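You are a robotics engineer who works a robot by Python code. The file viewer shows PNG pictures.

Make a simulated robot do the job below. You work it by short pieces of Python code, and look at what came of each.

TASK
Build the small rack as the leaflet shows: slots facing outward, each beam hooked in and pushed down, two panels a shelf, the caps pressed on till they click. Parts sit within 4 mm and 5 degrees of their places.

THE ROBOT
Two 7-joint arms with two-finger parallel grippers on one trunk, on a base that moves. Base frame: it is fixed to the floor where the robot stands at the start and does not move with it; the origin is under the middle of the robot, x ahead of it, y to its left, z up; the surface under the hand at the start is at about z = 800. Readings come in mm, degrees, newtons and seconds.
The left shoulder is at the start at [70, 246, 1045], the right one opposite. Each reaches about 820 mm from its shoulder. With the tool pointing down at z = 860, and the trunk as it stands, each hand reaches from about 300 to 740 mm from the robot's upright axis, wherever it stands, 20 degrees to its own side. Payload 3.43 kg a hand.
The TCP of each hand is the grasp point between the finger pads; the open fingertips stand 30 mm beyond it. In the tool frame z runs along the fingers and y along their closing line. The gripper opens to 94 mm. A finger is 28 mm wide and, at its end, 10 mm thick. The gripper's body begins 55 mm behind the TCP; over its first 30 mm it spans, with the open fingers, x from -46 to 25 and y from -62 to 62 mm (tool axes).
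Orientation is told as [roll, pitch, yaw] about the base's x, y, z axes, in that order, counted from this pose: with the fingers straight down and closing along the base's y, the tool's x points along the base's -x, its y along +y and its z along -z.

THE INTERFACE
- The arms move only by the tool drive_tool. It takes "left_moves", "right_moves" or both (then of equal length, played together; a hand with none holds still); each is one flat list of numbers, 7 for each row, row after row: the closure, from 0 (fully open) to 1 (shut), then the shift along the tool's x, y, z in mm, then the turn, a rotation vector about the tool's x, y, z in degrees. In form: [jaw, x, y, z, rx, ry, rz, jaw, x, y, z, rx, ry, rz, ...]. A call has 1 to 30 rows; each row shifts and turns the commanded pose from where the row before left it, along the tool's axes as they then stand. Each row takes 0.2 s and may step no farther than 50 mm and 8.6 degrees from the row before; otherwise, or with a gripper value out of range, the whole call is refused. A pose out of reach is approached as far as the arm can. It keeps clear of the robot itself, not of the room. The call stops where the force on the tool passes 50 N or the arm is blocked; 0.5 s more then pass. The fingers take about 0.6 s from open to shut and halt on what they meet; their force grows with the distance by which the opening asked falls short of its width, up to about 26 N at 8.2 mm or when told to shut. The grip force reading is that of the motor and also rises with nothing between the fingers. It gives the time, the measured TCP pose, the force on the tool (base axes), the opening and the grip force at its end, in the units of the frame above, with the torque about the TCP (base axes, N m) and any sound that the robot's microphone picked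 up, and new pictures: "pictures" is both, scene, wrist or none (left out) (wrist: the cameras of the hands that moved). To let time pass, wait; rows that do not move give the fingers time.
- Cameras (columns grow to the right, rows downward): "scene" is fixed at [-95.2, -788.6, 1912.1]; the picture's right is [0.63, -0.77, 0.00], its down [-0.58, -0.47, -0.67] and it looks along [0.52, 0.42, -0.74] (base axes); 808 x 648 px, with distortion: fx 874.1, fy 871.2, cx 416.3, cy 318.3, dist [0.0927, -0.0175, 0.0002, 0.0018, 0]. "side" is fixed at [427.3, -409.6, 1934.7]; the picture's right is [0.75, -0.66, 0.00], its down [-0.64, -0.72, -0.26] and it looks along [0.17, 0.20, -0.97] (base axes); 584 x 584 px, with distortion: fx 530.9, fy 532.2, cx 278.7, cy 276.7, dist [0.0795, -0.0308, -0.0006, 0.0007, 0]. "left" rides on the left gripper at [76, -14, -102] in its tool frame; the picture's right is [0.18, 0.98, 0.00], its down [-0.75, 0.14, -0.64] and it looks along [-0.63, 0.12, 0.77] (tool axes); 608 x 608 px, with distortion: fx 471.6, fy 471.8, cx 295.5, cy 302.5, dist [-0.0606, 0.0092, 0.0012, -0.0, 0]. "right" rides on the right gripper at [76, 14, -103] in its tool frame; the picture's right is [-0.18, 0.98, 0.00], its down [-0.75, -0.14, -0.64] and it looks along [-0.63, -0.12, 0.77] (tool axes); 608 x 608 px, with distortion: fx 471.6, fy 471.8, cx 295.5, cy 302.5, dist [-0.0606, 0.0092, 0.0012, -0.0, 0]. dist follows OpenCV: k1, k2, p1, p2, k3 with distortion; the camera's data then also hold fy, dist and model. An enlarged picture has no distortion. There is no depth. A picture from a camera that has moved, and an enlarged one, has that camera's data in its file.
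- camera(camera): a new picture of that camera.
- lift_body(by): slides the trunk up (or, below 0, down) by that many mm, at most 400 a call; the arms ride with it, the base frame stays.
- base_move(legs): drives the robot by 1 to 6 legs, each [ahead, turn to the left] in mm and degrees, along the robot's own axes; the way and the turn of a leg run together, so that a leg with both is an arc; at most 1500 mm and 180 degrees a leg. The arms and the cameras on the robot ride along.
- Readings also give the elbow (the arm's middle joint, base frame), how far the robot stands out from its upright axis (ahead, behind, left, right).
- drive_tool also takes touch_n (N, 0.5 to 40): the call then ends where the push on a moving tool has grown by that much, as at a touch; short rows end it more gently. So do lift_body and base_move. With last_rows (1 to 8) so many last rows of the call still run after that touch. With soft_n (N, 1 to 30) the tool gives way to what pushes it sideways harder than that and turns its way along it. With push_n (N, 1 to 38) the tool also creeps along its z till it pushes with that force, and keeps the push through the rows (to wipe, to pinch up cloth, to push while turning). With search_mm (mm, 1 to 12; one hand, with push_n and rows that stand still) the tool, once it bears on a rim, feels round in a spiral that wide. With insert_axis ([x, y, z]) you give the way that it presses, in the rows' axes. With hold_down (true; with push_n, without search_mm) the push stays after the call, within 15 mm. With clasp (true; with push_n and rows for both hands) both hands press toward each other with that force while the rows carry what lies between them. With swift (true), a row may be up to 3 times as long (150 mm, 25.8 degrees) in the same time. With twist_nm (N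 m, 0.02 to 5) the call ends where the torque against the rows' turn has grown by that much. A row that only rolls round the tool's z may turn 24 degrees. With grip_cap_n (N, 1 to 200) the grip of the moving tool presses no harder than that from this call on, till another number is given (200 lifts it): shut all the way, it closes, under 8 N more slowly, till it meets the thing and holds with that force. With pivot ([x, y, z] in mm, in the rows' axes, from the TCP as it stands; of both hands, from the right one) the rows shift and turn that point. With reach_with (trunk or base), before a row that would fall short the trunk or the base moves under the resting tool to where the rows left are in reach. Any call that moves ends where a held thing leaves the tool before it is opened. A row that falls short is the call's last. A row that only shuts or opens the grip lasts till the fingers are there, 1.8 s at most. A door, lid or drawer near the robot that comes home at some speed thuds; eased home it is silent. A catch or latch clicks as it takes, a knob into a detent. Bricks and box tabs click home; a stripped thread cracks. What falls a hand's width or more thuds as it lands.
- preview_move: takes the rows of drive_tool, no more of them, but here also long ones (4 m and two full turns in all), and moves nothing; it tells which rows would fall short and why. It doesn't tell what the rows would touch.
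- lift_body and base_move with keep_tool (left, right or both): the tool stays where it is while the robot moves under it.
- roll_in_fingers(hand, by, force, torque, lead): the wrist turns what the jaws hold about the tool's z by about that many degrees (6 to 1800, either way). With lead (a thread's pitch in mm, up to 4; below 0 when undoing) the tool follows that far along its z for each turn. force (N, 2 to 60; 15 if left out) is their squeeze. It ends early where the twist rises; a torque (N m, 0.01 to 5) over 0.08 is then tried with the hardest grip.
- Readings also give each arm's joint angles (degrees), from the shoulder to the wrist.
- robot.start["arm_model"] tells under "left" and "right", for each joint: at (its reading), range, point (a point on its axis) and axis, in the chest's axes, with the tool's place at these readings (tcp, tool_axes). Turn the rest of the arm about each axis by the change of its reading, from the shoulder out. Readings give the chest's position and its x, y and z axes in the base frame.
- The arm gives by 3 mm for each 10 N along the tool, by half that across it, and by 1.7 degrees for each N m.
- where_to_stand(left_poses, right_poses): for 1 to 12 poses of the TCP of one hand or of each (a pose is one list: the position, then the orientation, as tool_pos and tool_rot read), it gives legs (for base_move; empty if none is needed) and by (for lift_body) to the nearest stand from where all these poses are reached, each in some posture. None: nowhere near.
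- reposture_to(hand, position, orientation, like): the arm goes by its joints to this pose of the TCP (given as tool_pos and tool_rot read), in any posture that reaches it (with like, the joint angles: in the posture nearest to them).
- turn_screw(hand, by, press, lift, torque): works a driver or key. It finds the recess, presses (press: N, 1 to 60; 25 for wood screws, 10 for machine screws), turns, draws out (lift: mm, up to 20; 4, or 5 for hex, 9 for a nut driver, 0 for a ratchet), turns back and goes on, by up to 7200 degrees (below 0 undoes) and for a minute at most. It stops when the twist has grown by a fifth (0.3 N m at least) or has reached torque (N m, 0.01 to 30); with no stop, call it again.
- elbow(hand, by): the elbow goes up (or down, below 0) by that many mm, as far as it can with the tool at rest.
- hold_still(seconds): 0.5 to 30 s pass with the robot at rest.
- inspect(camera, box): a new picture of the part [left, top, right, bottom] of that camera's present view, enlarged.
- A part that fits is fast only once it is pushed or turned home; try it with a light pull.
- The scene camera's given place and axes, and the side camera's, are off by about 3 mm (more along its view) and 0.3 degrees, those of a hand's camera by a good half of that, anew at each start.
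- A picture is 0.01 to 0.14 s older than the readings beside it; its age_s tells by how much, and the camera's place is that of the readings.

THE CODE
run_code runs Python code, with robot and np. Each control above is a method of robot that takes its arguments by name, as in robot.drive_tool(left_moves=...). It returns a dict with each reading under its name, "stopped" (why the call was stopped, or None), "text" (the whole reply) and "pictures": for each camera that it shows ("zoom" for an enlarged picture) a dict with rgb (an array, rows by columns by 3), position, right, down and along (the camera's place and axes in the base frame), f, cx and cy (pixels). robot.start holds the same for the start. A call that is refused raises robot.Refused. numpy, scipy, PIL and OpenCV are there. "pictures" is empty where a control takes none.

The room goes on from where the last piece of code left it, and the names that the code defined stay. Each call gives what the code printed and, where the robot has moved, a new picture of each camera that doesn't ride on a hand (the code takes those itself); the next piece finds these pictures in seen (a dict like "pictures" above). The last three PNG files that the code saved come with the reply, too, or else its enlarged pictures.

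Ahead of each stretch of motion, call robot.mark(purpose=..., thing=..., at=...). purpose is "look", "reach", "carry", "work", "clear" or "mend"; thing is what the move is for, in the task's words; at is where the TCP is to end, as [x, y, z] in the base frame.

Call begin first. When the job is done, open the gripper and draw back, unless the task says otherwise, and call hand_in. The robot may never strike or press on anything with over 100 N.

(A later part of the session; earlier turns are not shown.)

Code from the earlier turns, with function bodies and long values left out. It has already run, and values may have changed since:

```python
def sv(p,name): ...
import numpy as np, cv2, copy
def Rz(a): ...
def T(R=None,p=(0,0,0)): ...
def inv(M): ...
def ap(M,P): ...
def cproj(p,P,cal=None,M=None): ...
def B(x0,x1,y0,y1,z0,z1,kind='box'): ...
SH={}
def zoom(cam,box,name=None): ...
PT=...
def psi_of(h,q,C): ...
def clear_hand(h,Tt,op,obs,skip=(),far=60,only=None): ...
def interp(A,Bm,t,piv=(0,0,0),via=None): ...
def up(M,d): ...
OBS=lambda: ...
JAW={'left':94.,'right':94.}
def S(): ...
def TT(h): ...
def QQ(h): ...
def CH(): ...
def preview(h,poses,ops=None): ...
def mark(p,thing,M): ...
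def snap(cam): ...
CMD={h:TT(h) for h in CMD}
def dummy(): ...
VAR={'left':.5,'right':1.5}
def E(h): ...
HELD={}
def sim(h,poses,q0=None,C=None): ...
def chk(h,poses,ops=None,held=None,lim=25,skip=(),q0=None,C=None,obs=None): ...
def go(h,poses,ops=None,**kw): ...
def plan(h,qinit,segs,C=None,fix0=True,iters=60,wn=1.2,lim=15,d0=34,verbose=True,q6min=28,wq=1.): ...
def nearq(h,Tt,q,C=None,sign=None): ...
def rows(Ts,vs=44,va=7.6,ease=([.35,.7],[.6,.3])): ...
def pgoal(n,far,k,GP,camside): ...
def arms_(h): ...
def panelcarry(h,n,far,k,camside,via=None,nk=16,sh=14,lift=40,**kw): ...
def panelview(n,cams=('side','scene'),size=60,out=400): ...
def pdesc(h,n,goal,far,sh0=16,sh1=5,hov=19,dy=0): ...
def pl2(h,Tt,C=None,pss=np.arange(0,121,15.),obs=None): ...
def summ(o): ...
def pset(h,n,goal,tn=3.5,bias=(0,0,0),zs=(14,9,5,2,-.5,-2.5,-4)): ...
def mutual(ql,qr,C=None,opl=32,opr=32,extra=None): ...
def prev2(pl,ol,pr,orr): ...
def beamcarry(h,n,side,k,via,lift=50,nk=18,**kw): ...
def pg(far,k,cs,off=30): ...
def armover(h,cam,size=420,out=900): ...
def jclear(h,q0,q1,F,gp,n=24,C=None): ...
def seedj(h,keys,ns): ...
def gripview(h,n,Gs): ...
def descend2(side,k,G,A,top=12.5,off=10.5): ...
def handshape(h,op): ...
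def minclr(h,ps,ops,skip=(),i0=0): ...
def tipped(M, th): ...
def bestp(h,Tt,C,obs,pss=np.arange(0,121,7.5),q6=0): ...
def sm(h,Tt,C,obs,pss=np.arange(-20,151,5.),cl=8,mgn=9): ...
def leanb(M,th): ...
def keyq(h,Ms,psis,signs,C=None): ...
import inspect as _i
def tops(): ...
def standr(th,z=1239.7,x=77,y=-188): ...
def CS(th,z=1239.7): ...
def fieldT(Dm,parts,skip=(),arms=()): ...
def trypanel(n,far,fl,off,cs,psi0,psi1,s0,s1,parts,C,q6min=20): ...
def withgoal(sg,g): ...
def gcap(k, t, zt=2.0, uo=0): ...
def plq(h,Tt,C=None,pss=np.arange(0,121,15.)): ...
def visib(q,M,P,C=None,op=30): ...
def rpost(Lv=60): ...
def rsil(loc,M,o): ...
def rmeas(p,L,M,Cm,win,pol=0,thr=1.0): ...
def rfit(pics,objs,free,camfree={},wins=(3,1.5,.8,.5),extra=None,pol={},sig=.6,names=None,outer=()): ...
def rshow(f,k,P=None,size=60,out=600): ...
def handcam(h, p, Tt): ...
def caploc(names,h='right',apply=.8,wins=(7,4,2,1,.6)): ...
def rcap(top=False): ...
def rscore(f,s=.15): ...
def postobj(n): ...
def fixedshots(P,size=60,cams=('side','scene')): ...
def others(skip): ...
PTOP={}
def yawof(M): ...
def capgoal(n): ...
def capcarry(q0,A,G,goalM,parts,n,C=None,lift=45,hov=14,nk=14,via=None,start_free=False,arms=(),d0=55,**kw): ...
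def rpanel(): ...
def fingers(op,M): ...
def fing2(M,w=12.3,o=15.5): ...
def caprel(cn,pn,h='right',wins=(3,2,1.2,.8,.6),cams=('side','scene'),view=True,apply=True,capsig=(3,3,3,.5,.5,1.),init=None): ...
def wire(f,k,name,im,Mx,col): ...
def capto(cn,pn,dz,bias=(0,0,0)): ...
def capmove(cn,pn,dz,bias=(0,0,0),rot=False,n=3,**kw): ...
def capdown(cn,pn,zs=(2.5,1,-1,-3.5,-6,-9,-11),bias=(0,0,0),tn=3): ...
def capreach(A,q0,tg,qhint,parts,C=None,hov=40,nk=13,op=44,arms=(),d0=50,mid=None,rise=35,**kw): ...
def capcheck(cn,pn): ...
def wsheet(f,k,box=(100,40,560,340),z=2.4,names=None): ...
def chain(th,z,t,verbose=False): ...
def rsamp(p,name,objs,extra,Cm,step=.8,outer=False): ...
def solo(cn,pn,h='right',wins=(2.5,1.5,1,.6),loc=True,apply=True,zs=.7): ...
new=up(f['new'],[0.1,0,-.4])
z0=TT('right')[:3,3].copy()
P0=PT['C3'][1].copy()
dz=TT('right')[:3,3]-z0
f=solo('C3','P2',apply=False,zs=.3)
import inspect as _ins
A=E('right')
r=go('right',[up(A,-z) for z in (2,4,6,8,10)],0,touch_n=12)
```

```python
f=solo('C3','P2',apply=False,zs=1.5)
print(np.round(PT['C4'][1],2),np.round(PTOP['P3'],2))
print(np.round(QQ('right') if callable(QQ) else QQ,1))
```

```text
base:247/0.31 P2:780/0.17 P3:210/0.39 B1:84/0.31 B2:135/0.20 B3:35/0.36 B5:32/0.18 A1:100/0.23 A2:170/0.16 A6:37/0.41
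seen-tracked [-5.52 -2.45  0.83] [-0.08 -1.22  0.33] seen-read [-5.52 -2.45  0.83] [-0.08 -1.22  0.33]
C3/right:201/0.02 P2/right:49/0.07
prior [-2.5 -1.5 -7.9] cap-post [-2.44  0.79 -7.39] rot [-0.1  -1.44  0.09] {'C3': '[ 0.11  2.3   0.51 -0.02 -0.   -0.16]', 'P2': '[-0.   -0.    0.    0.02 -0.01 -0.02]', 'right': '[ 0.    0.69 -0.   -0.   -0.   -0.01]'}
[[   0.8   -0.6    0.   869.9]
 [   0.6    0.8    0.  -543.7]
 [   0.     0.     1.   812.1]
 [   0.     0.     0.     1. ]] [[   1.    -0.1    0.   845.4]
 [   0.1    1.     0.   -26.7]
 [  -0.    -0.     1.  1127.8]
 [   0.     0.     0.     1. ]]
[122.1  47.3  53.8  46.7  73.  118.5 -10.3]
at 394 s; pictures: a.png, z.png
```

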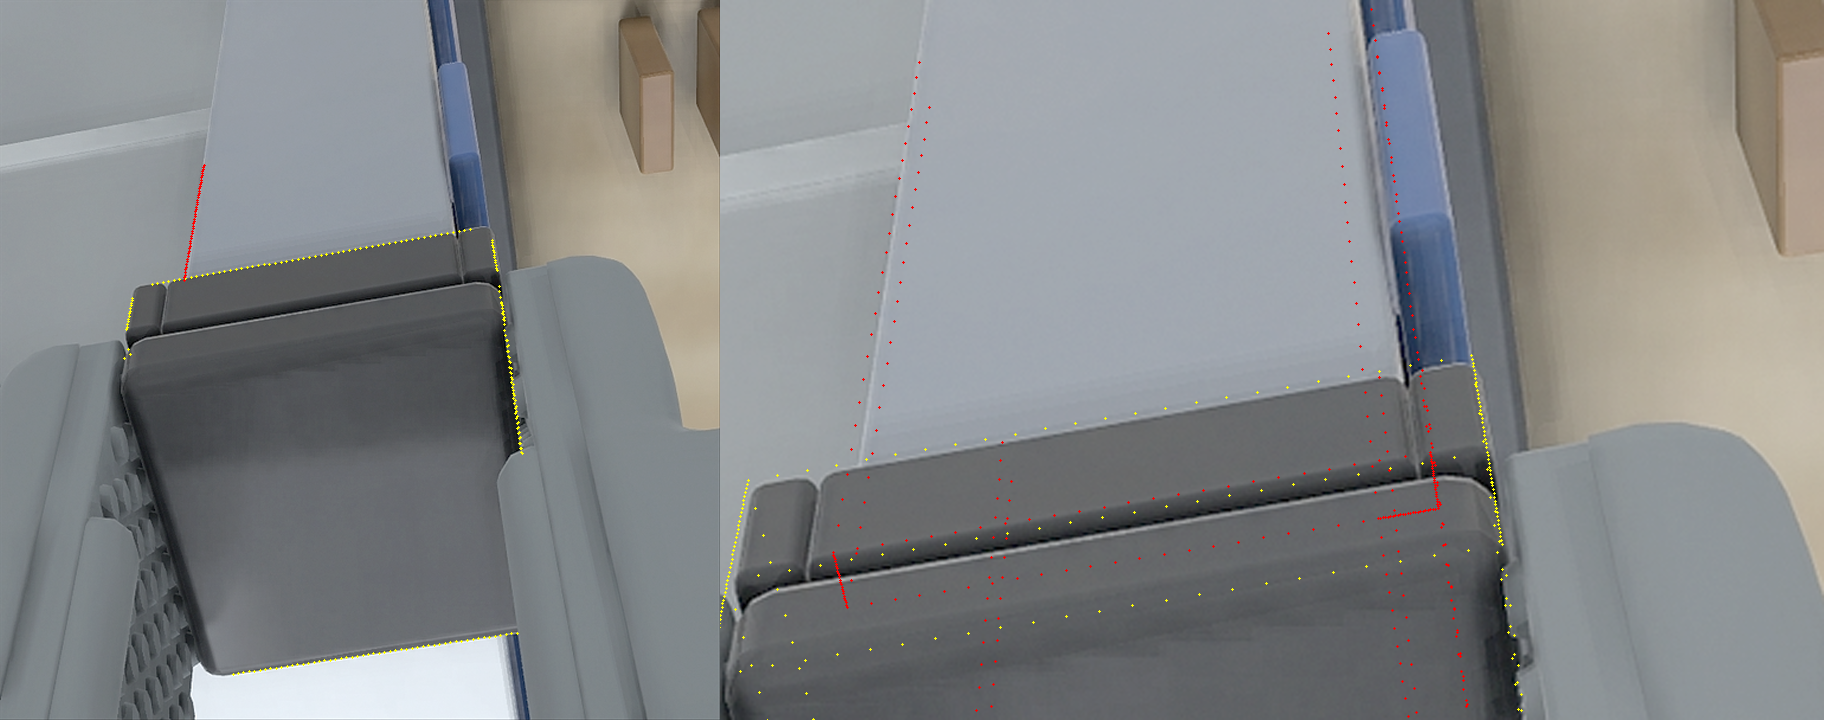

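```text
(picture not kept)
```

```python
P=PT['C4'][1][:3,3]
pics=fixedshots(P+[10,-8,10],130)
ims=[]
from PIL import Image
for p in pics:
    im=p['rgb'];print(im.shape,p['f'],p['position'])
    ims.append(np.array(Image.fromarray(im).resize((900,900),Image.LANCZOS)))
sv(np.hstack(ims),'a.png');dummy()
o=OBS()
print(type(o), list(o.keys()) if isinstance(o,dict) else len(o))
```

```text
(584, 584, 3) 3201.4 [ 427.3 -409.6 1934.7]
(648, 808, 3) 5256.7 [ -95.2 -788.6 1912.1]
<class 'dict'> ['table', 'wall', 'bench', 'leaf', 'foot', 'hold', 'gus', 'base', 'P1', 'P2', 'P3', 'P4', 'B1', 'B2', 'B3', 'B4', 'B5', 'A1', 'A2', 'A3', 'A4', 'A5', 'A6', 'C1', 'C2', 'C3', 'C4', 'B6']
at 394 s; pictures: a.png, z.png
```

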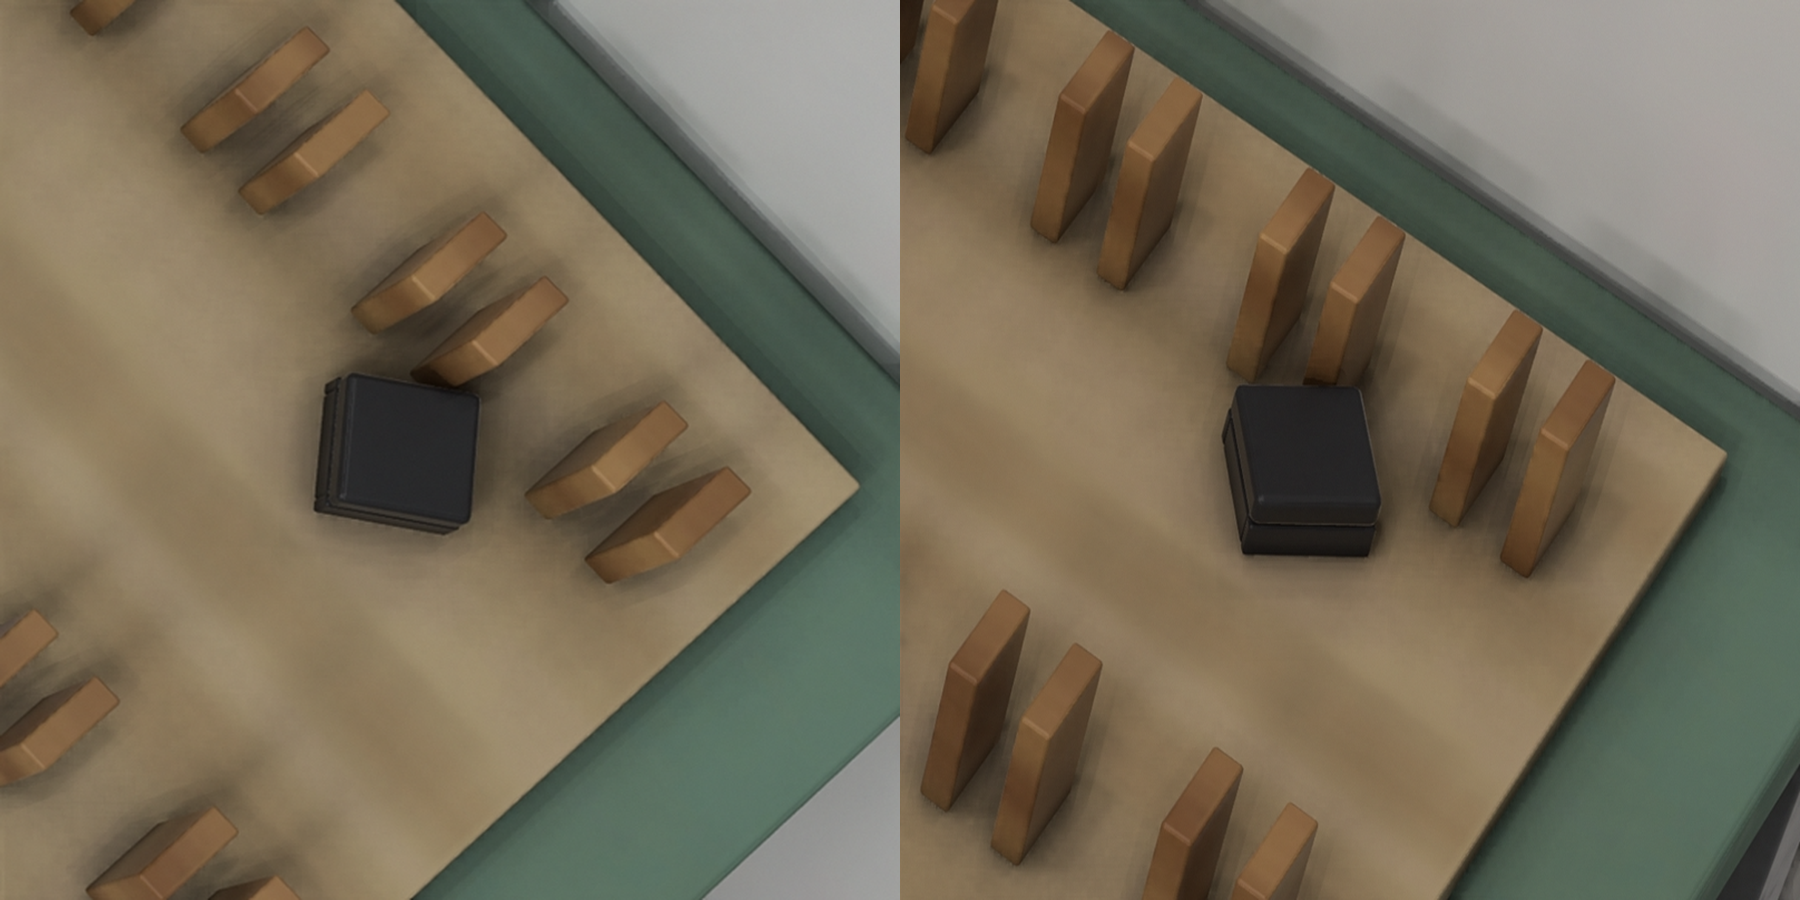

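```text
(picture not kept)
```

```python
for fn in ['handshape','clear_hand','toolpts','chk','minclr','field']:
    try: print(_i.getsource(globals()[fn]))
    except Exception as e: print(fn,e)
hs=handshape('right',34)
print(type(hs),len(hs))
for x in hs: print(np.round(x,1).tolist() if not isinstance(x,(tuple,list)) else [np.round(y,1).tolist() for y in x])
print(type(o['hold']),len(o['hold']))
for x in o['hold'][-8:]: print([np.round(y,1).tolist() for y in x] if isinstance(x,(tuple,list)) else np.round(x,1).tolist())
```

```text
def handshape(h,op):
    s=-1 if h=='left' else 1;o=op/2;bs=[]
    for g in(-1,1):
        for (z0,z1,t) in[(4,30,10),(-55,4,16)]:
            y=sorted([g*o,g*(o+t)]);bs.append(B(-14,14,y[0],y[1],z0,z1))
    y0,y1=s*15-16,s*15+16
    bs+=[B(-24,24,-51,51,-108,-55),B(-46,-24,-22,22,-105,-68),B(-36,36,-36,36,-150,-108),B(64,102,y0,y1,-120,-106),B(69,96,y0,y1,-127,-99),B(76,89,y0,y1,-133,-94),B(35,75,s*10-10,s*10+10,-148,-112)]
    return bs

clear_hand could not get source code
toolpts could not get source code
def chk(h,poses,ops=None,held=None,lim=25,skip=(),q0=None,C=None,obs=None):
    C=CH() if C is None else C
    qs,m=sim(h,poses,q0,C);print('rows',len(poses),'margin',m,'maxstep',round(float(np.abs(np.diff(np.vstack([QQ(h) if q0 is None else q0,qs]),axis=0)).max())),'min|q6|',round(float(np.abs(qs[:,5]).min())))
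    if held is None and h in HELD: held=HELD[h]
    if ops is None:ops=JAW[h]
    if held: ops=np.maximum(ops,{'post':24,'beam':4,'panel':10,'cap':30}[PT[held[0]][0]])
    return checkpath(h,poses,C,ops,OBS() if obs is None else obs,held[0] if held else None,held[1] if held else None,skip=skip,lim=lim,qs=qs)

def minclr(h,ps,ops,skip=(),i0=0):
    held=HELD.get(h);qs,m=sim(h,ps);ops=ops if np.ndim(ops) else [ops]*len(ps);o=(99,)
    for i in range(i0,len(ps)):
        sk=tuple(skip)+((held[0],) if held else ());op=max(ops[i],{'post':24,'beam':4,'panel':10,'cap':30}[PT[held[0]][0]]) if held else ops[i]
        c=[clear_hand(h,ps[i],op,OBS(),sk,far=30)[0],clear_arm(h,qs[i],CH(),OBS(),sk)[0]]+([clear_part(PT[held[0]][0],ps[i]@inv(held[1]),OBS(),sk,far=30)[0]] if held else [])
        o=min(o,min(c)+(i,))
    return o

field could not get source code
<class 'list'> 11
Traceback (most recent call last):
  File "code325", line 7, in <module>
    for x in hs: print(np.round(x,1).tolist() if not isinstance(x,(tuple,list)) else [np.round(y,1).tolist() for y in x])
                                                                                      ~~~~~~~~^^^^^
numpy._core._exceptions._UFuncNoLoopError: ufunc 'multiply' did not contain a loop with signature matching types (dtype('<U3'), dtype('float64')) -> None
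at 394 s; pictures: none, as the robot has not moved
```

```python
np.set_printoptions(precision=1,suppress=True)
print(hs[0])
print(type(o['hold']),len(o['hold']))
print(o['hold'][0] if len(o['hold'])>2 else None)
print(str(o['hold'])[:3000])
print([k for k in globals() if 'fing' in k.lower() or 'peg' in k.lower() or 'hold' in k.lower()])
```

```text
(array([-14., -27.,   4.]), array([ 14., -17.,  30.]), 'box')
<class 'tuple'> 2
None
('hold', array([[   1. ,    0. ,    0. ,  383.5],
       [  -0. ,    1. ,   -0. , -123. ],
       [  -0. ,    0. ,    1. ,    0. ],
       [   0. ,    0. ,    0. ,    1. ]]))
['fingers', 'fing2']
at 394 s; pictures: none, as the robot has not moved
```

```python
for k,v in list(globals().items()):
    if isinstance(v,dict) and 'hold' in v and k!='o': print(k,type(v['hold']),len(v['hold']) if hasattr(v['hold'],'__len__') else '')
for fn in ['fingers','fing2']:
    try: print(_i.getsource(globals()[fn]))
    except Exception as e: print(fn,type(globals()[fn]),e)
Mh=o['hold'][1]
for k,v in list(globals().items()):
    if isinstance(v,dict) and 'hold' in v and isinstance(v['hold'],list):
        for b in v['hold']:
            c=ap(Mh,(b[0]+b[1])/2)
            if c[0]>850 and c[1]<-480: print(k,ap(Mh,b[0]),ap(Mh,b[1]))
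```

```text
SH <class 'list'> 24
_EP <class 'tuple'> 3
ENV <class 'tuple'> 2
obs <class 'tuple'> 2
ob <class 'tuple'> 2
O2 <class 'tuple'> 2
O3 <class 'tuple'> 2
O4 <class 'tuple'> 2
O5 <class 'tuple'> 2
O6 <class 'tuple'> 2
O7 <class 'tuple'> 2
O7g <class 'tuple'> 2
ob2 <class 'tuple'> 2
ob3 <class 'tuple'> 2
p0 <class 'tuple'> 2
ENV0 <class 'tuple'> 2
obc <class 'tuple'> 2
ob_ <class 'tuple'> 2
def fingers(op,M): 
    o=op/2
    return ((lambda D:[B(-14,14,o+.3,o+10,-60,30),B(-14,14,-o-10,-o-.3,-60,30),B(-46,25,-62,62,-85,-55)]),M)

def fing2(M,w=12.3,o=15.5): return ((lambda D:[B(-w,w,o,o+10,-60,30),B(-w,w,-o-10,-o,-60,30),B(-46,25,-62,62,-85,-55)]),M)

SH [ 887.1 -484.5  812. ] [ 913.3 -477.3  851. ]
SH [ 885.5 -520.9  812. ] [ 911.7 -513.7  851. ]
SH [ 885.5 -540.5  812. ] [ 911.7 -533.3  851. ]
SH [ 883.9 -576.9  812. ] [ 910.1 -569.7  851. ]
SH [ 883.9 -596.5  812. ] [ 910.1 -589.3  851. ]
at 394 s; pictures: none, as the robot has not moved
```

```python
import cv2
def fingerpic(h,box):
    p=zoom(h,box);Cm=handcam(h,p,np.eye(4));im=p['rgb'].copy();k=900/im.shape[0];im=cv2.resize(im,None,fx=k,fy=k,interpolation=cv2.INTER_CUBIC)
    op=S()[h+'_opening']
    for g in(-1,1):
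        for t,c in((0,(255,255,0)),(10,(255,0,0)),(13,(0,255,0)),(16,(0,128,255))):
            for z in range(30,-41,-5):
                for x in (14,):
                    u,v=cproj(p,np.array([[x,g*(op/2+t),z]],float),M=Cm)[0]
                    cv2.circle(im,(int((u+.5)*k),int((v+.5)*k)),3 if z%10==0 else 1,c,-1)
    return im
a=fingerpic('left',[100,208,500,608]);b=fingerpic('right',[100,208,500,608])
sv(np.hstack([a,b]),'a.png');dummy();print(S()['left_opening'])
```

```text
30.3
at 394 s; pictures: a.png, z.png
```

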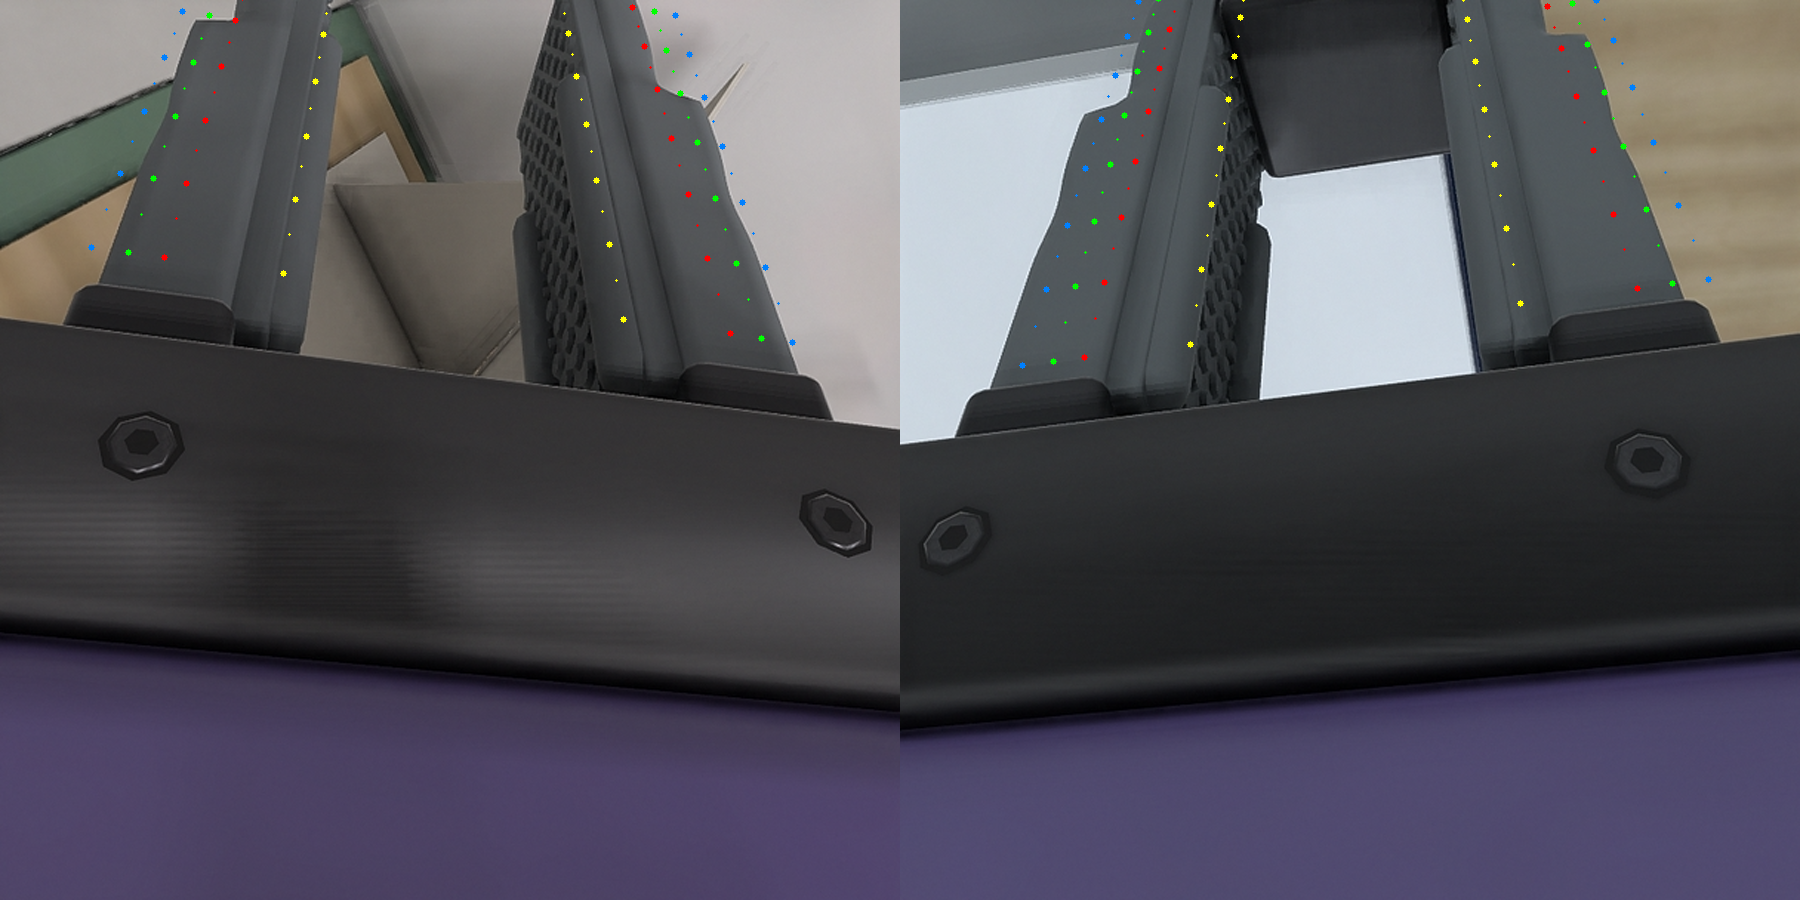

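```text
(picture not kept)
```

```python
p=zoom('right',[170,130,430,390]);p['Cm']=handcam('right',p,np.eye(4));p['occ']={'hand':((lambda D,op=S()['right_opening']:handshape('right',op)),np.eye(4))}
Mc=inv(HELD['right'][1]);print('prior cap in tool',np.round(Mc[:3,3],2))
ff=rfit([p],{'C3':(rcap(),Mc)},{'C3':[3,3,3,2,2,2.]},{'right':[.01]*6},wins=(4,2.5,1.5,1,.6),pol={'C3':1},outer=['C3'])
print(ff['st'],'seen cap in tool',np.round(ff['ob']['C3'][1],3))
sv(rshow(ff,0),'a.png');dummy()
Mc4=PT['C4'][1]
GC4=gcap(0,18,zt=3.5)
def c4pose(dv,dz,du=0): return Mc4@T(None,[du,dv,dz])@GC4
for dv,dz,op in[(5.2,30,44),(5.2,17,44),(5.2,6,44),(6,3,41),(7,0,37),(7,0,30),(9,17,44)]:
    print(dv,dz,op,clear_hand('right',c4pose(dv,dz),op,OBS(),(),far=30)[:3])
```

```text
prior cap in tool [ 2.4 -0.6 34.6]
C3/right:107/0.01 seen cap in tool [[ 1.  -0.   0.   2.4]
 [-0.  -1.   0.  -2.2]
 [ 0.  -0.  -1.  34.3]
 [ 0.   0.   0.   1. ]]
5.2 30 44 [(1.7, 'hold'), (16.8, 'C4'), (30.0, 'table')]
5.2 17 44 [(1.7, 'hold'), (4.1, 'C4'), (20.3, 'table')]
5.2 6 44 [(-0.6, 'hold'), (1.7, 'C4'), (9.3, 'table')]
6 3 41 [(-2.0, 'hold'), (-0.6, 'C4'), (6.3, 'table')]
7 0 37 [(-3.6, 'C4'), (1.0, 'hold'), (3.3, 'table')]
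7 0 30 [(-7.1, 'C4'), (0.1, 'hold'), (3.3, 'table')]
9 17 44 [(3.7, 'C4'), (3.9, 'hold'), (20.3, 'table')]
at 394 s; pictures: a.png, z.png
```

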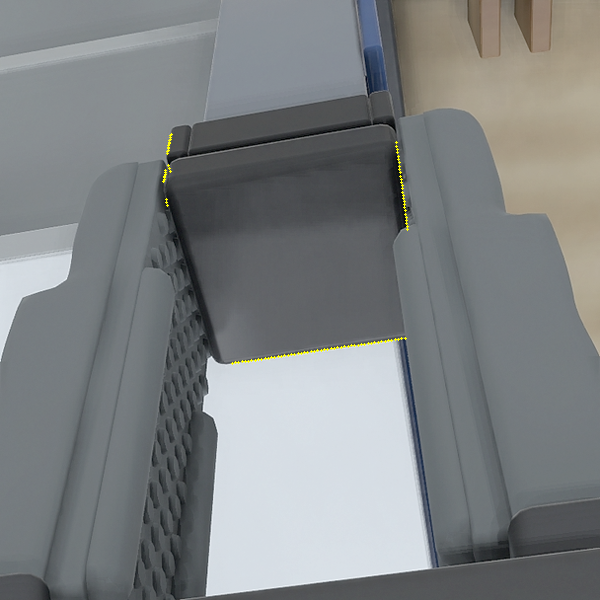

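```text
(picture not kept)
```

```python
GC4=gcap(0,18,zt=3.5,uo=-2.5)
def c4pose(dv,dz,du=0): return PT['C4'][1]@T(None,[du,dv,dz])@GC4
for dv,dz,op in[(5.2,30,44),(5.2,17,44),(5.2,8,44),(6,5,40),(7,0,34),(7,0,30),(9,17,44)]:
    print(dv,dz,op,clear_hand('right',c4pose(dv,dz),op,OBS(),(),far=30)[:3])
PT['C3']=('cap',T(Rz(yawof(PT['C3'][1])),PTOP['P2'][:3,3]-[0,0,8]))
A=TT('right');CMD['right']=A.copy();print(yawof(PT['C3'][1]))
hb=HELD.pop('right')
c4=c4pose(7,0)
p4=capreach(A,QQ('right'),c4,[86,77,46,38,132,60,-75],PT,mid=[850,-400,1120],nk=11,hov=45)
print(p4.keys());pshow(p4)
```

```text
5.2 30 44 [(1.7, 'hold'), (16.8, 'C4'), (30.0, 'table')]
5.2 17 44 [(1.7, 'hold'), (4.1, 'C4'), (20.3, 'table')]
5.2 8 44 [(1.7, 'C4'), (1.7, 'hold'), (11.3, 'table')]
6 5 40 [(-1.1, 'C4'), (0.0, 'hold'), (8.3, 'table')]
7 0 34 [(-5.2, 'C4'), (2.5, 'hold'), (3.3, 'table')]
7 0 30 [(-7.1, 'C4'), (1.9, 'hold'), (3.3, 'table')]
9 17 44 [(3.7, 'C4'), (5.5, 'hold'), (20.3, 'table')]
2.2448557395576927
plan cost 69 it 23 clr 30 arm 50 marg (6.1, 'q1@12') null 105 len 11.3 q [122.  47.  54.  47.  73. 118. -10.] [118.  84.  28.  49. 114.  64. -67.]
    psi [71, 67, 71, 74, 72, 68, 74]
dict_keys(['Q', 'T', 'c', 'info'])
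[ 852. -227. 1189.] [ 0.  0. -1.] [1. 0. 0.] [125.  43.  49.  40.  74. 123. -16.] [99. 50.]
[ 848. -251. 1205.] [ 0.  0. -1.] [1.  0.1 0. ] [131.  46.  45.  45.  75. 123. -19.] [30. 50.]
[ 846. -283. 1204.] [ 0.  0. -1.] [1.  0.2 0.1] [136.  51.  41.  51.  75. 120. -22.] [38. 50.]
[ 846. -317. 1188.] [ 0.1  0.  -1. ] [1.  0.2 0.1] [141.  57.  38.  56.  76. 116. -27.] [38. 50.]
[ 847. -349. 1162.] [ 0.1  0.1 -1. ] [0.9 0.3 0.1] [144.  62.  34.  59.  77. 112. -32.] [42. 50.]
[ 851. -379. 1129.] [ 0.1  0.1 -1. ] [0.9 0.4 0.1] [145.  67.  30.  59.  79. 108. -39.] [38. 50.]
[ 856. -409. 1094.] [ 0.1  0.1 -1. ] [0.9 0.5 0.1] [144.  70.  27.  57.  83. 103. -45.] [33. 50.]
[ 861. -440. 1059.] [ 0.1  0.2 -1. ] [0.8 0.5 0.1] [143.  73.  25.  55.  87.  98. -52.] [31. 50.]
[ 865. -472. 1025.] [ 0.1  0.2 -1. ] [0.8 0.6 0.2] [140.  76.  24.  52.  91.  92. -57.] [31. 50.]
[ 868. -503.  996.] [ 0.1  0.2 -1. ] [0.8 0.6 0.2] [138.  79.  22.  50.  96.  85. -62.] [32. 50.]
[ 867. -529.  968.] [ 0.2  0.2 -1. ] [0.8 0.6 0.3] [139.  82.  20.  49.  99.  79. -65.] [38. 50.]
[ 858. -545.  938.] [ 0.2  0.2 -1. ] [0.7 0.6 0.3] [164.  89.  -1.  53.  93.  74. -64.] [49. 50.]
[ 858. -545.  893.] [ 0.2  0.2 -1. ] [0.7 0.6 0.3] [118.  84.  28.  49. 114.  64. -67.] [99. 50.]
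at 394 s; pictures: none, as the robot has not moved
```

```python
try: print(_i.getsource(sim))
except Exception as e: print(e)
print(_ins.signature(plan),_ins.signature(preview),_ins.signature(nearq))
ps=rows([A]+list(p4['T']));print(len(ps))
qs,m=sim('right',ps)
for q,M in zip(qs,ps): print(np.round(M[:3,3]),np.round(q),round(psi_of('right',q,CH())))
print(chk('right',ps,44,skip=('C3','P2')))
print(robot.start['arm_model']['right'] if False else [j['range'] for j in robot.start['arm_model']['right']['joints']] if 'joints' in robot.start['arm_model']['right'] else robot.start['arm_model']['right'].keys())
```

```text
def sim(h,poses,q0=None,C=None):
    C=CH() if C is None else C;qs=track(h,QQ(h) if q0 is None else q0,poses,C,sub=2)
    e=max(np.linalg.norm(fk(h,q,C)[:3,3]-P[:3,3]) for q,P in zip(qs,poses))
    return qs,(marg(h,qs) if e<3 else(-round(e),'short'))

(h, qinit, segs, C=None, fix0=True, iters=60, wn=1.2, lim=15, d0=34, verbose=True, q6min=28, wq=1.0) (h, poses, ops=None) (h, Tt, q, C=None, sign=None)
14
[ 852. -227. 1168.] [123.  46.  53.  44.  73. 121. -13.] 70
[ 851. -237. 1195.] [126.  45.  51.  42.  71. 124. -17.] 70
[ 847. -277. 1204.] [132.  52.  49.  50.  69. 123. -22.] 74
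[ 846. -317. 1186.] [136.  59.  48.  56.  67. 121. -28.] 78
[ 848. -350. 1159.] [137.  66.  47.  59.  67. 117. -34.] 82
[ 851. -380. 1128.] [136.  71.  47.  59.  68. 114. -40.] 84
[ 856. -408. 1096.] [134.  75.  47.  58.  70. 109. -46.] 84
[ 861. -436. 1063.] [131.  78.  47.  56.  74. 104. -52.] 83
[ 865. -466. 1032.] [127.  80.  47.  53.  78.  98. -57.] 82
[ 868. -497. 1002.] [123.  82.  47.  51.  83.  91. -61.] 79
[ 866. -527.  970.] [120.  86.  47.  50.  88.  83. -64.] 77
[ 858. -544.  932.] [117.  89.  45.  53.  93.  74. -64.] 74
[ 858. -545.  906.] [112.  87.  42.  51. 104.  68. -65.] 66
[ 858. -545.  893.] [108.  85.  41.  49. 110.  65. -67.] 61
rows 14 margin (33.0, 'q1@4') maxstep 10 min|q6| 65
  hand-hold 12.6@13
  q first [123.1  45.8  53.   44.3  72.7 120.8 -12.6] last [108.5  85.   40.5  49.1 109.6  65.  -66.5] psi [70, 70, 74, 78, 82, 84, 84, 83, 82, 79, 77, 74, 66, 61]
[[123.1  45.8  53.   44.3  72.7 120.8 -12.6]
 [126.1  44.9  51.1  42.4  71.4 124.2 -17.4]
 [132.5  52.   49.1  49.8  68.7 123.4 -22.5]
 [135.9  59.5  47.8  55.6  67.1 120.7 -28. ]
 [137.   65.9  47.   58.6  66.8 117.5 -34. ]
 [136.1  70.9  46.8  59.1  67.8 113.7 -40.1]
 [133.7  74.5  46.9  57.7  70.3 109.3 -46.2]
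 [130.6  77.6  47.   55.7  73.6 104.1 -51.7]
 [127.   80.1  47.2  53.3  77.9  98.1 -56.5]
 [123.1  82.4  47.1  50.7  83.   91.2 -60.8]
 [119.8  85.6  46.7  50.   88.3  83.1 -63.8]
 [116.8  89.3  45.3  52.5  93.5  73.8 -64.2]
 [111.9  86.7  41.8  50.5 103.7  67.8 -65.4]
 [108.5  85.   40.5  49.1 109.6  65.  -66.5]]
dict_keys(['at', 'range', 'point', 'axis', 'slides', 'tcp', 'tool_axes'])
at 394 s; pictures: none, as the robot has not moved
```

```python
print(preview('right',ps,44))
mark('clear','cap',up(A,35))
r=go('right',[A],44)
assert S()['right_opening']>40
mark('reach','cap',c4)
r=go('right',ps,44)
f=caploc(['C4'],apply=.8,wins=(7,5,3,2,1.2,.8))
```

```text
preview: every row is in reach
True
t 394.6 right stop: None pos [ 852.4 -227.5 1151.5] F [ 0.   0.7 -0.1] M [ 0.02 -0.01  0.04] op 43.9 grip 0.1 q [122.  48.  54.  47.  73. 118. -10.] psi 71
   err [ 0.2 -0.2 -2.1] [0. 0. 0.]
t 398.0 right stop: None pos [ 854.5 -544.1  891.9] F [-0.5 -0.4 -0.3] M [-0.01 -0.01  0.02] op 43.9 grip 0.1 q [111.  86.  39.  51. 108.  65. -65.] psi 62
   err [-3.1  0.6 -1.5] [ 0.07  0.06 -0.01]
C4/right:324/0.10 seen-tracked [-1.66 -3.06 -2.56] [-0.04 -0.02  0.03] seen-read [-0.3 -3.3 -1.9] {'C4': '[ 0.01  0.02  0.    0.    0.   -0.35]'}
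at 398 s; pictures: scene, side, a.png, z.png
```

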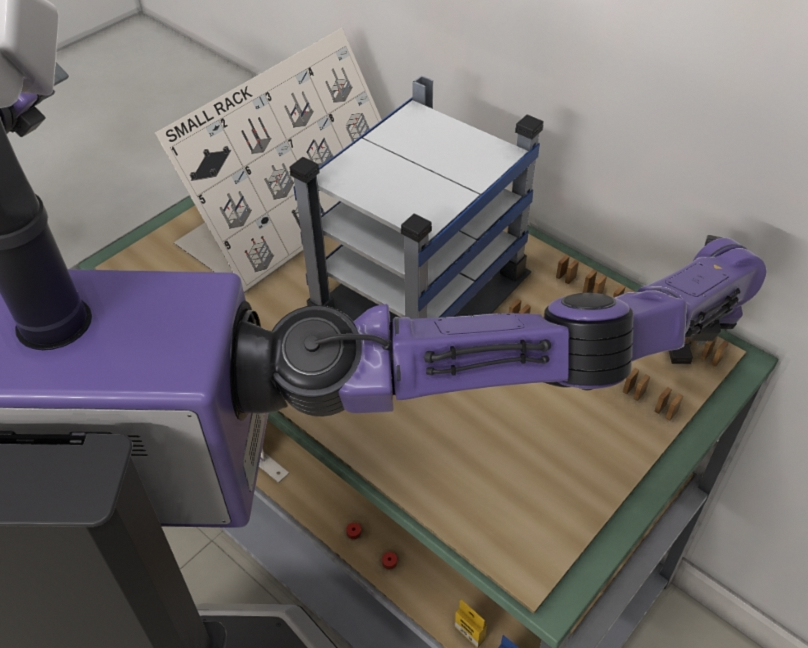

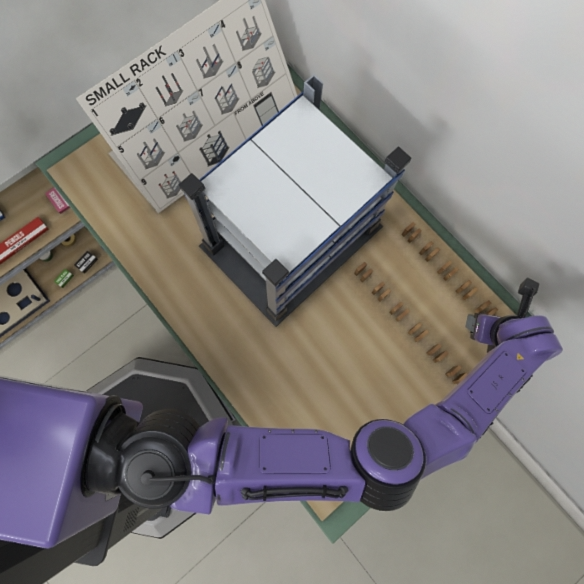

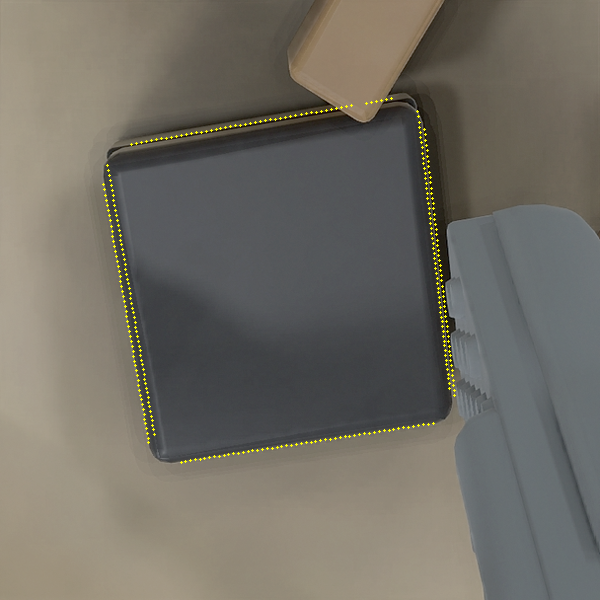

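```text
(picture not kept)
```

```python
def wire(p,Cm,boxes,M,im,k,col):
    for b in boxes:
        lo,hi=b[0],b[1]
        c=np.array([[x,y,z] for x in(lo[0],hi[0]) for y in(lo[1],hi[1]) for z in(lo[2],hi[2])])
        for i in range(8):
            for j in range(i+1,8):
                if bin(i^j).count('1')==1:
                    uv=cproj(p,ap(M,np.linspace(c[i],c[j],25)),M=Cm)
                    for u,v in uv: cv2.circle(im,(int((u+.5)*k),int((v+.5)*k)),1,col,-1)
Tm=f['Cs'][0]
b=snap('right');u,v=cproj(b,np.array([[880,-555,830.]]),M=handcam('right',b,CMD['right']))[0];print(u,v)
s=230;x0=np.clip(u-s/2,0,608-s);y0=np.clip(v-s/2,0,608-s);p=zoom('right',[x0,y0,x0+s,y0+s])
Ttrue=CMD['right'].copy();Ttrue[:3,3]+=0.2*np.array([-1.66,-3.06,-2.56])
Cm=handcam('right',p,Ttrue);k=1000/608;im=cv2.resize(p['rgb'],None,fx=k,fy=k,interpolation=cv2.INTER_CUBIC)
bx=[b_ for b_ in SH['hold'] if ap(Mh,b_[0])[0]>850 and ap(Mh,b_[0])[1]<-500]
wire(p,Cm,bx,Mh,im,k,(255,0,0));wire(p,Cm,[B(-15.1,15.1,-15.1,15.1,0,16.8)],PT['C4'][1],im,k,(255,255,0))
ims=capcheck('C3','P2')
sv(im,'a.png');sv(np.hstack(ims),'b.png');dummy()
print('hand in cap frame',ap(inv(PT['C4'][1]),ap(Ttrue,[0,0,30])))
```

```text
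365.4489440568502 185.758793785029
C3 C3/side:248/0.03 P2/side:69/0.10 C3/scene:262/0.02 P2/scene:52/0.07 cap-post [-2.07 -1.29 -8.55] tilt [-0.   0.3] yaw -0.73 in rack [ 139.7 -100.   307.2]
hand in cap frame [-5.4  6.9 49.4]
at 398 s; pictures: a.png, b.png, z.png
```

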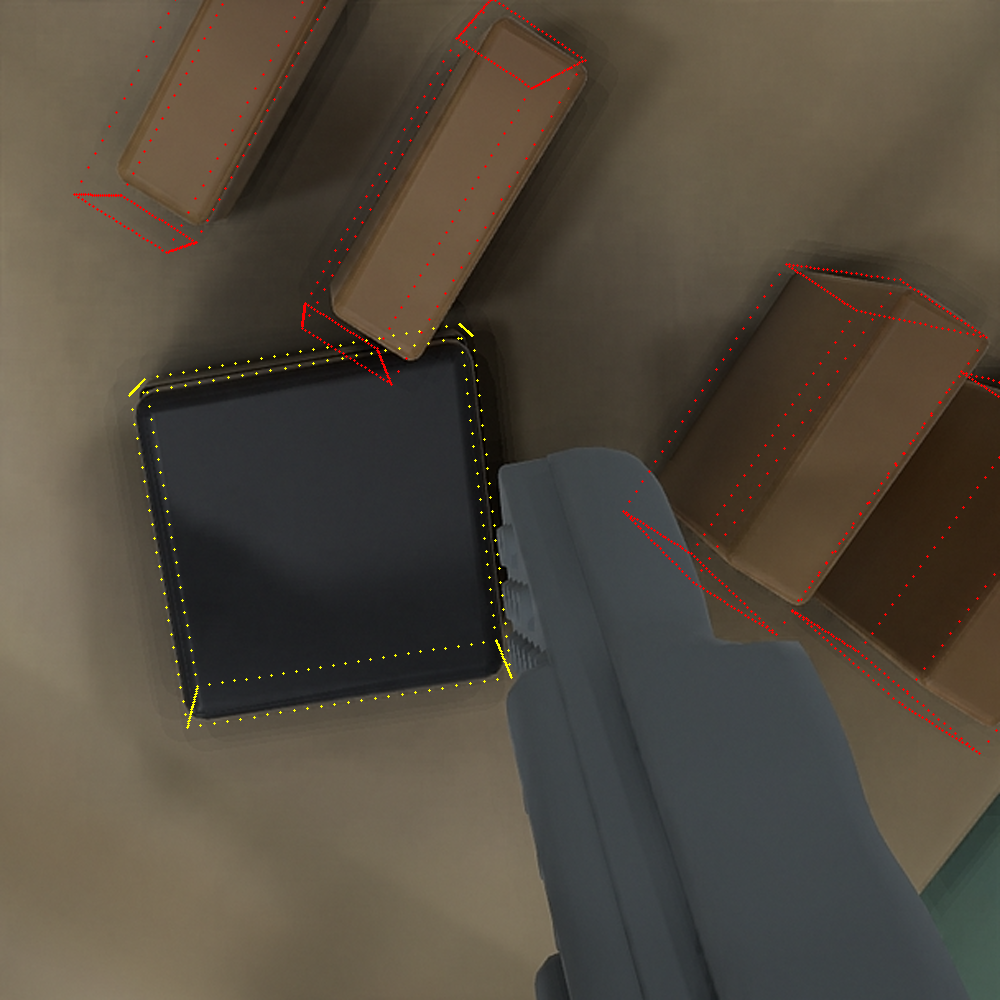

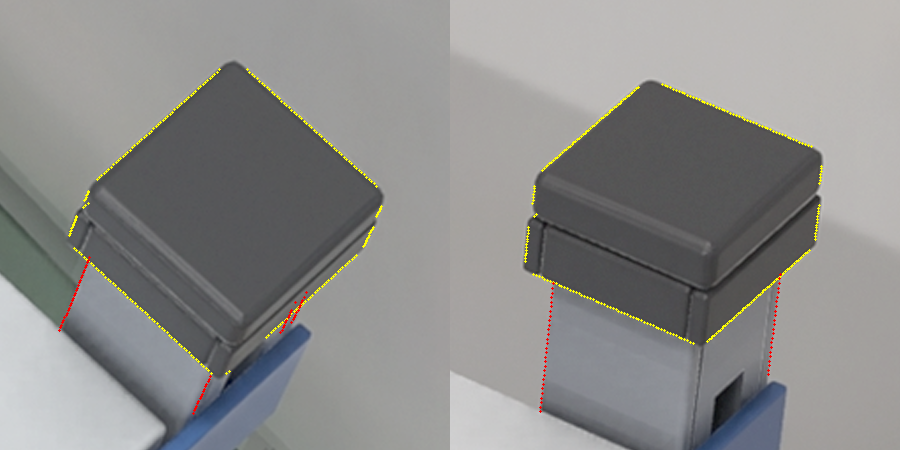

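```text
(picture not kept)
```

```python
A=E('right');tg=c4pose(4.0,16)
W=[interp(A,up(tg,[0,0,A[2,3]-tg[2,3]-8]),.7),up(tg,13),up(tg,4),tg]
for M in W: print(ap(inv(PT['C4'][1]),ap(M,[0,0,30])),clear_hand('right',M,44,OBS(),(),far=30)[:2])
r=go('right',W,44,touch_n=4)
f=caploc(['C4'],apply=.9,wins=(5,3,2,1.2,.8))
print('tip in cap frame',ap(inv(PT['C4'][1]),ap(E('right'),[0,0,30])))
```

```text
[-2.1  5.  44.3] [(4.6, 'hold'), (23.3, 'C4')]
[-1.   4.  36.8] [(0.6, 'hold'), (16.0, 'C4')]
[-1.   4.  27.8] [(0.6, 'hold'), (7.3, 'C4')]
[-1.   4.  23.8] [(0.6, 'hold'), (4.0, 'C4')]
t 399.6 right stop: None pos [ 860.8 -542.6  864.3] F [-0.2 -0.2  0.7] M [0.   0.02 0.01] op 43.9 grip 0.0 q [ 99.  80.  38.  44. 125.  60. -70.] psi 49
   err [ 1.4  4.3 -0.1] [ 0.15  0.12 -0.13]
C4/right:283/0.20 seen-tracked [ -3.29   0.48 -11.06] [ 0.11  0.04 -0.05] seen-read [ -4.7  -3.9 -10.9] {'C4': '[ 0.02 -0.    0.01  0.    0.    0.5 ]'}
tip in cap frame [-3.   6.3 13.9]
at 400 s; pictures: scene, side, a.png, z.png
```

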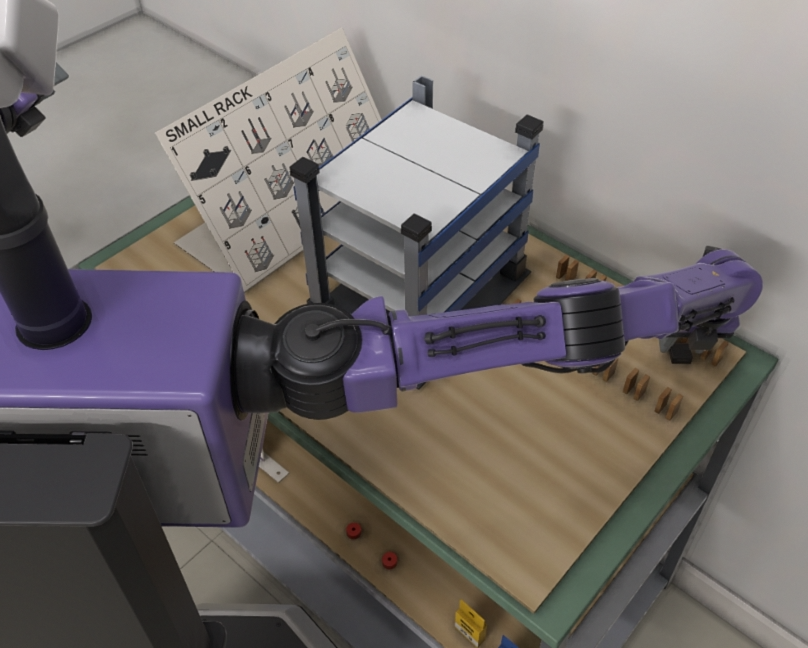

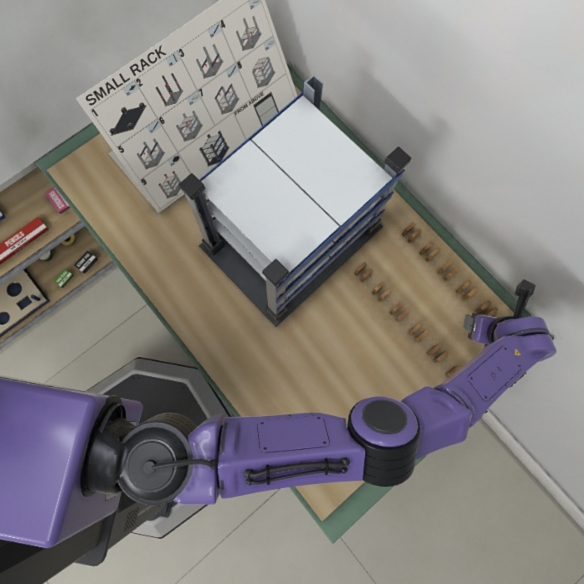

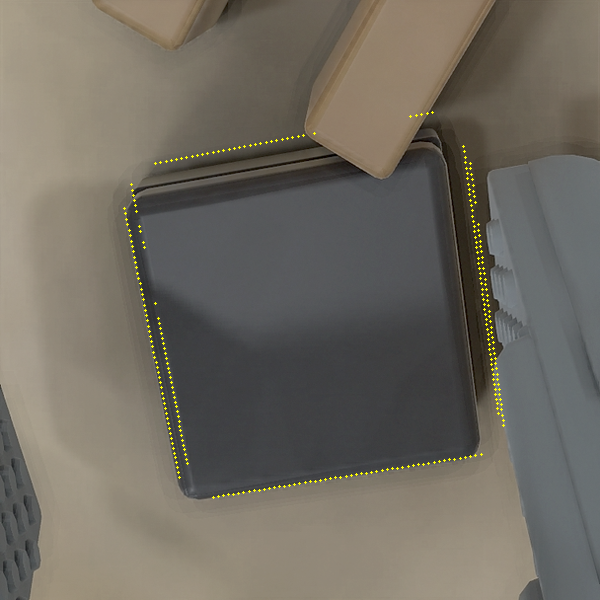

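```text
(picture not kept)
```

```python
CMD['right']=tg.copy();PT['C4']=('cap',Mc4.copy())
def caploc2(n,start,sig=[3,3,.7,.2,.2,.2],wins=(2,1.2,.8,.5),h='right'):
    b=snap(h);Cm=handcam(h,b,start);u,v=cproj(b,ap(PT[n][1],[0,0,8]),M=Cm)[0];s=max(102,70*b['f']/((PT[n][1][:3,3]-Cm[:3,3])@Cm[:3,2]))
    x0=np.clip(u-s/2,0,608-s);y0=np.clip(v-s/2,0,608-s);p=zoom(h,[x0,y0,x0+s,y0+s]);p['Cm']=handcam(h,p,start);p['occ']={'hand':((lambda D,op=S()[h+'_opening']:handshape(h,op)),start)}
    f=rfit([p],{n:(rcap(),PT[n][1])},{n:[.01,.01,.01,0,0,1.]},{h:sig},wins=wins,pol={n:1},outer=[n])
    Tm=f['Cs'][0]@inv(p['Cm'])@start;print(f['st'],'tip in cap frame',ap(inv(PT[n][1]),ap(Tm,[0,0,30])),'yaw',np.round(f['d'][('o',n)][5],2));return f,Tm
st=up(tg,[0,2.5,0]);f1,Tm1=caploc2('C4',st);f2,Tm2=caploc2('C4',tg,wins=(3,2,1.2,.8,.5))
sv(np.hstack([rshow(f1,0),rshow(f2,0)]),'a.png');dummy()
```

```text
C4/right:251/0.07 tip in cap frame [ 0.1  4.9 23.5] yaw -0.02
C4/right:251/0.10 tip in cap frame [ 0.1  4.8 23.7] yaw -0.03
at 400 s; pictures: a.png, z.png
```

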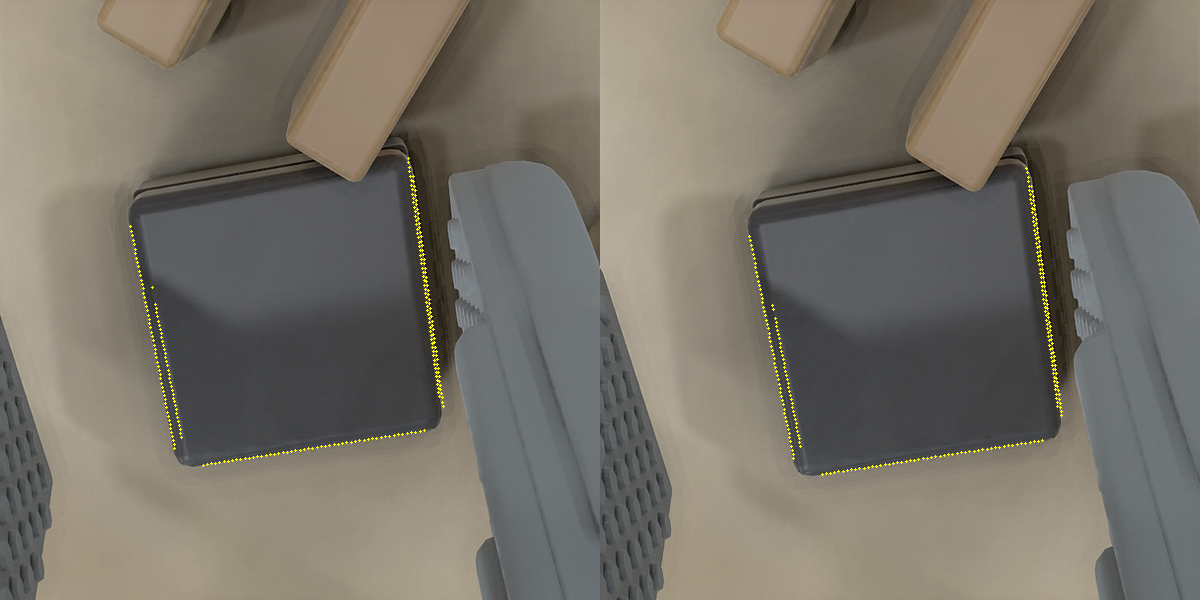

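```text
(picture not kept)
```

```python
CMD['right']=Tm1.copy();VAR['right']=.3
W=[c4pose(3.8,13),c4pose(3.7,9),c4pose(3.8,6,-.3),c4pose(4.2,4,-.6),c4pose(4.5,2,-1),c4pose(4.5,0,-1)]
ops=[44,44,40,34,33,33]
r=go('right',W,ops,touch_n=3)
if not r['stopped']:
    r=go('right',[W[-1]]*2,0)
p=zoom('right',[170,80,450,360]);sv(p['rgb'],'a.png');dummy()
```

```text
t 401.2 right stop: None pos [ 860.6 -544.1  849.9] F [-0.1  0.5  0.1] M [ 0.02 -0.02 -0.01] op 33.4 grip 0.1 q [ 92.  77.  40.  41. 132.  59. -74.] psi 44
   err [2.3 3.1 1.5] [0.23 0.32 0.19]
t 402.0 right stop: None pos [ 860.7 -544.3  850.2] F [-0.5  0.7  1.5] M [-0.04  0.02  0.06] op 29.9 grip 26.0 q [ 92.  77.  40.  41. 132.  59. -74.] psi 43
   err [2.4 3.  1.8] [0.17 0.39 0.19]
at 402 s; pictures: scene, side, a.png, z.png
```

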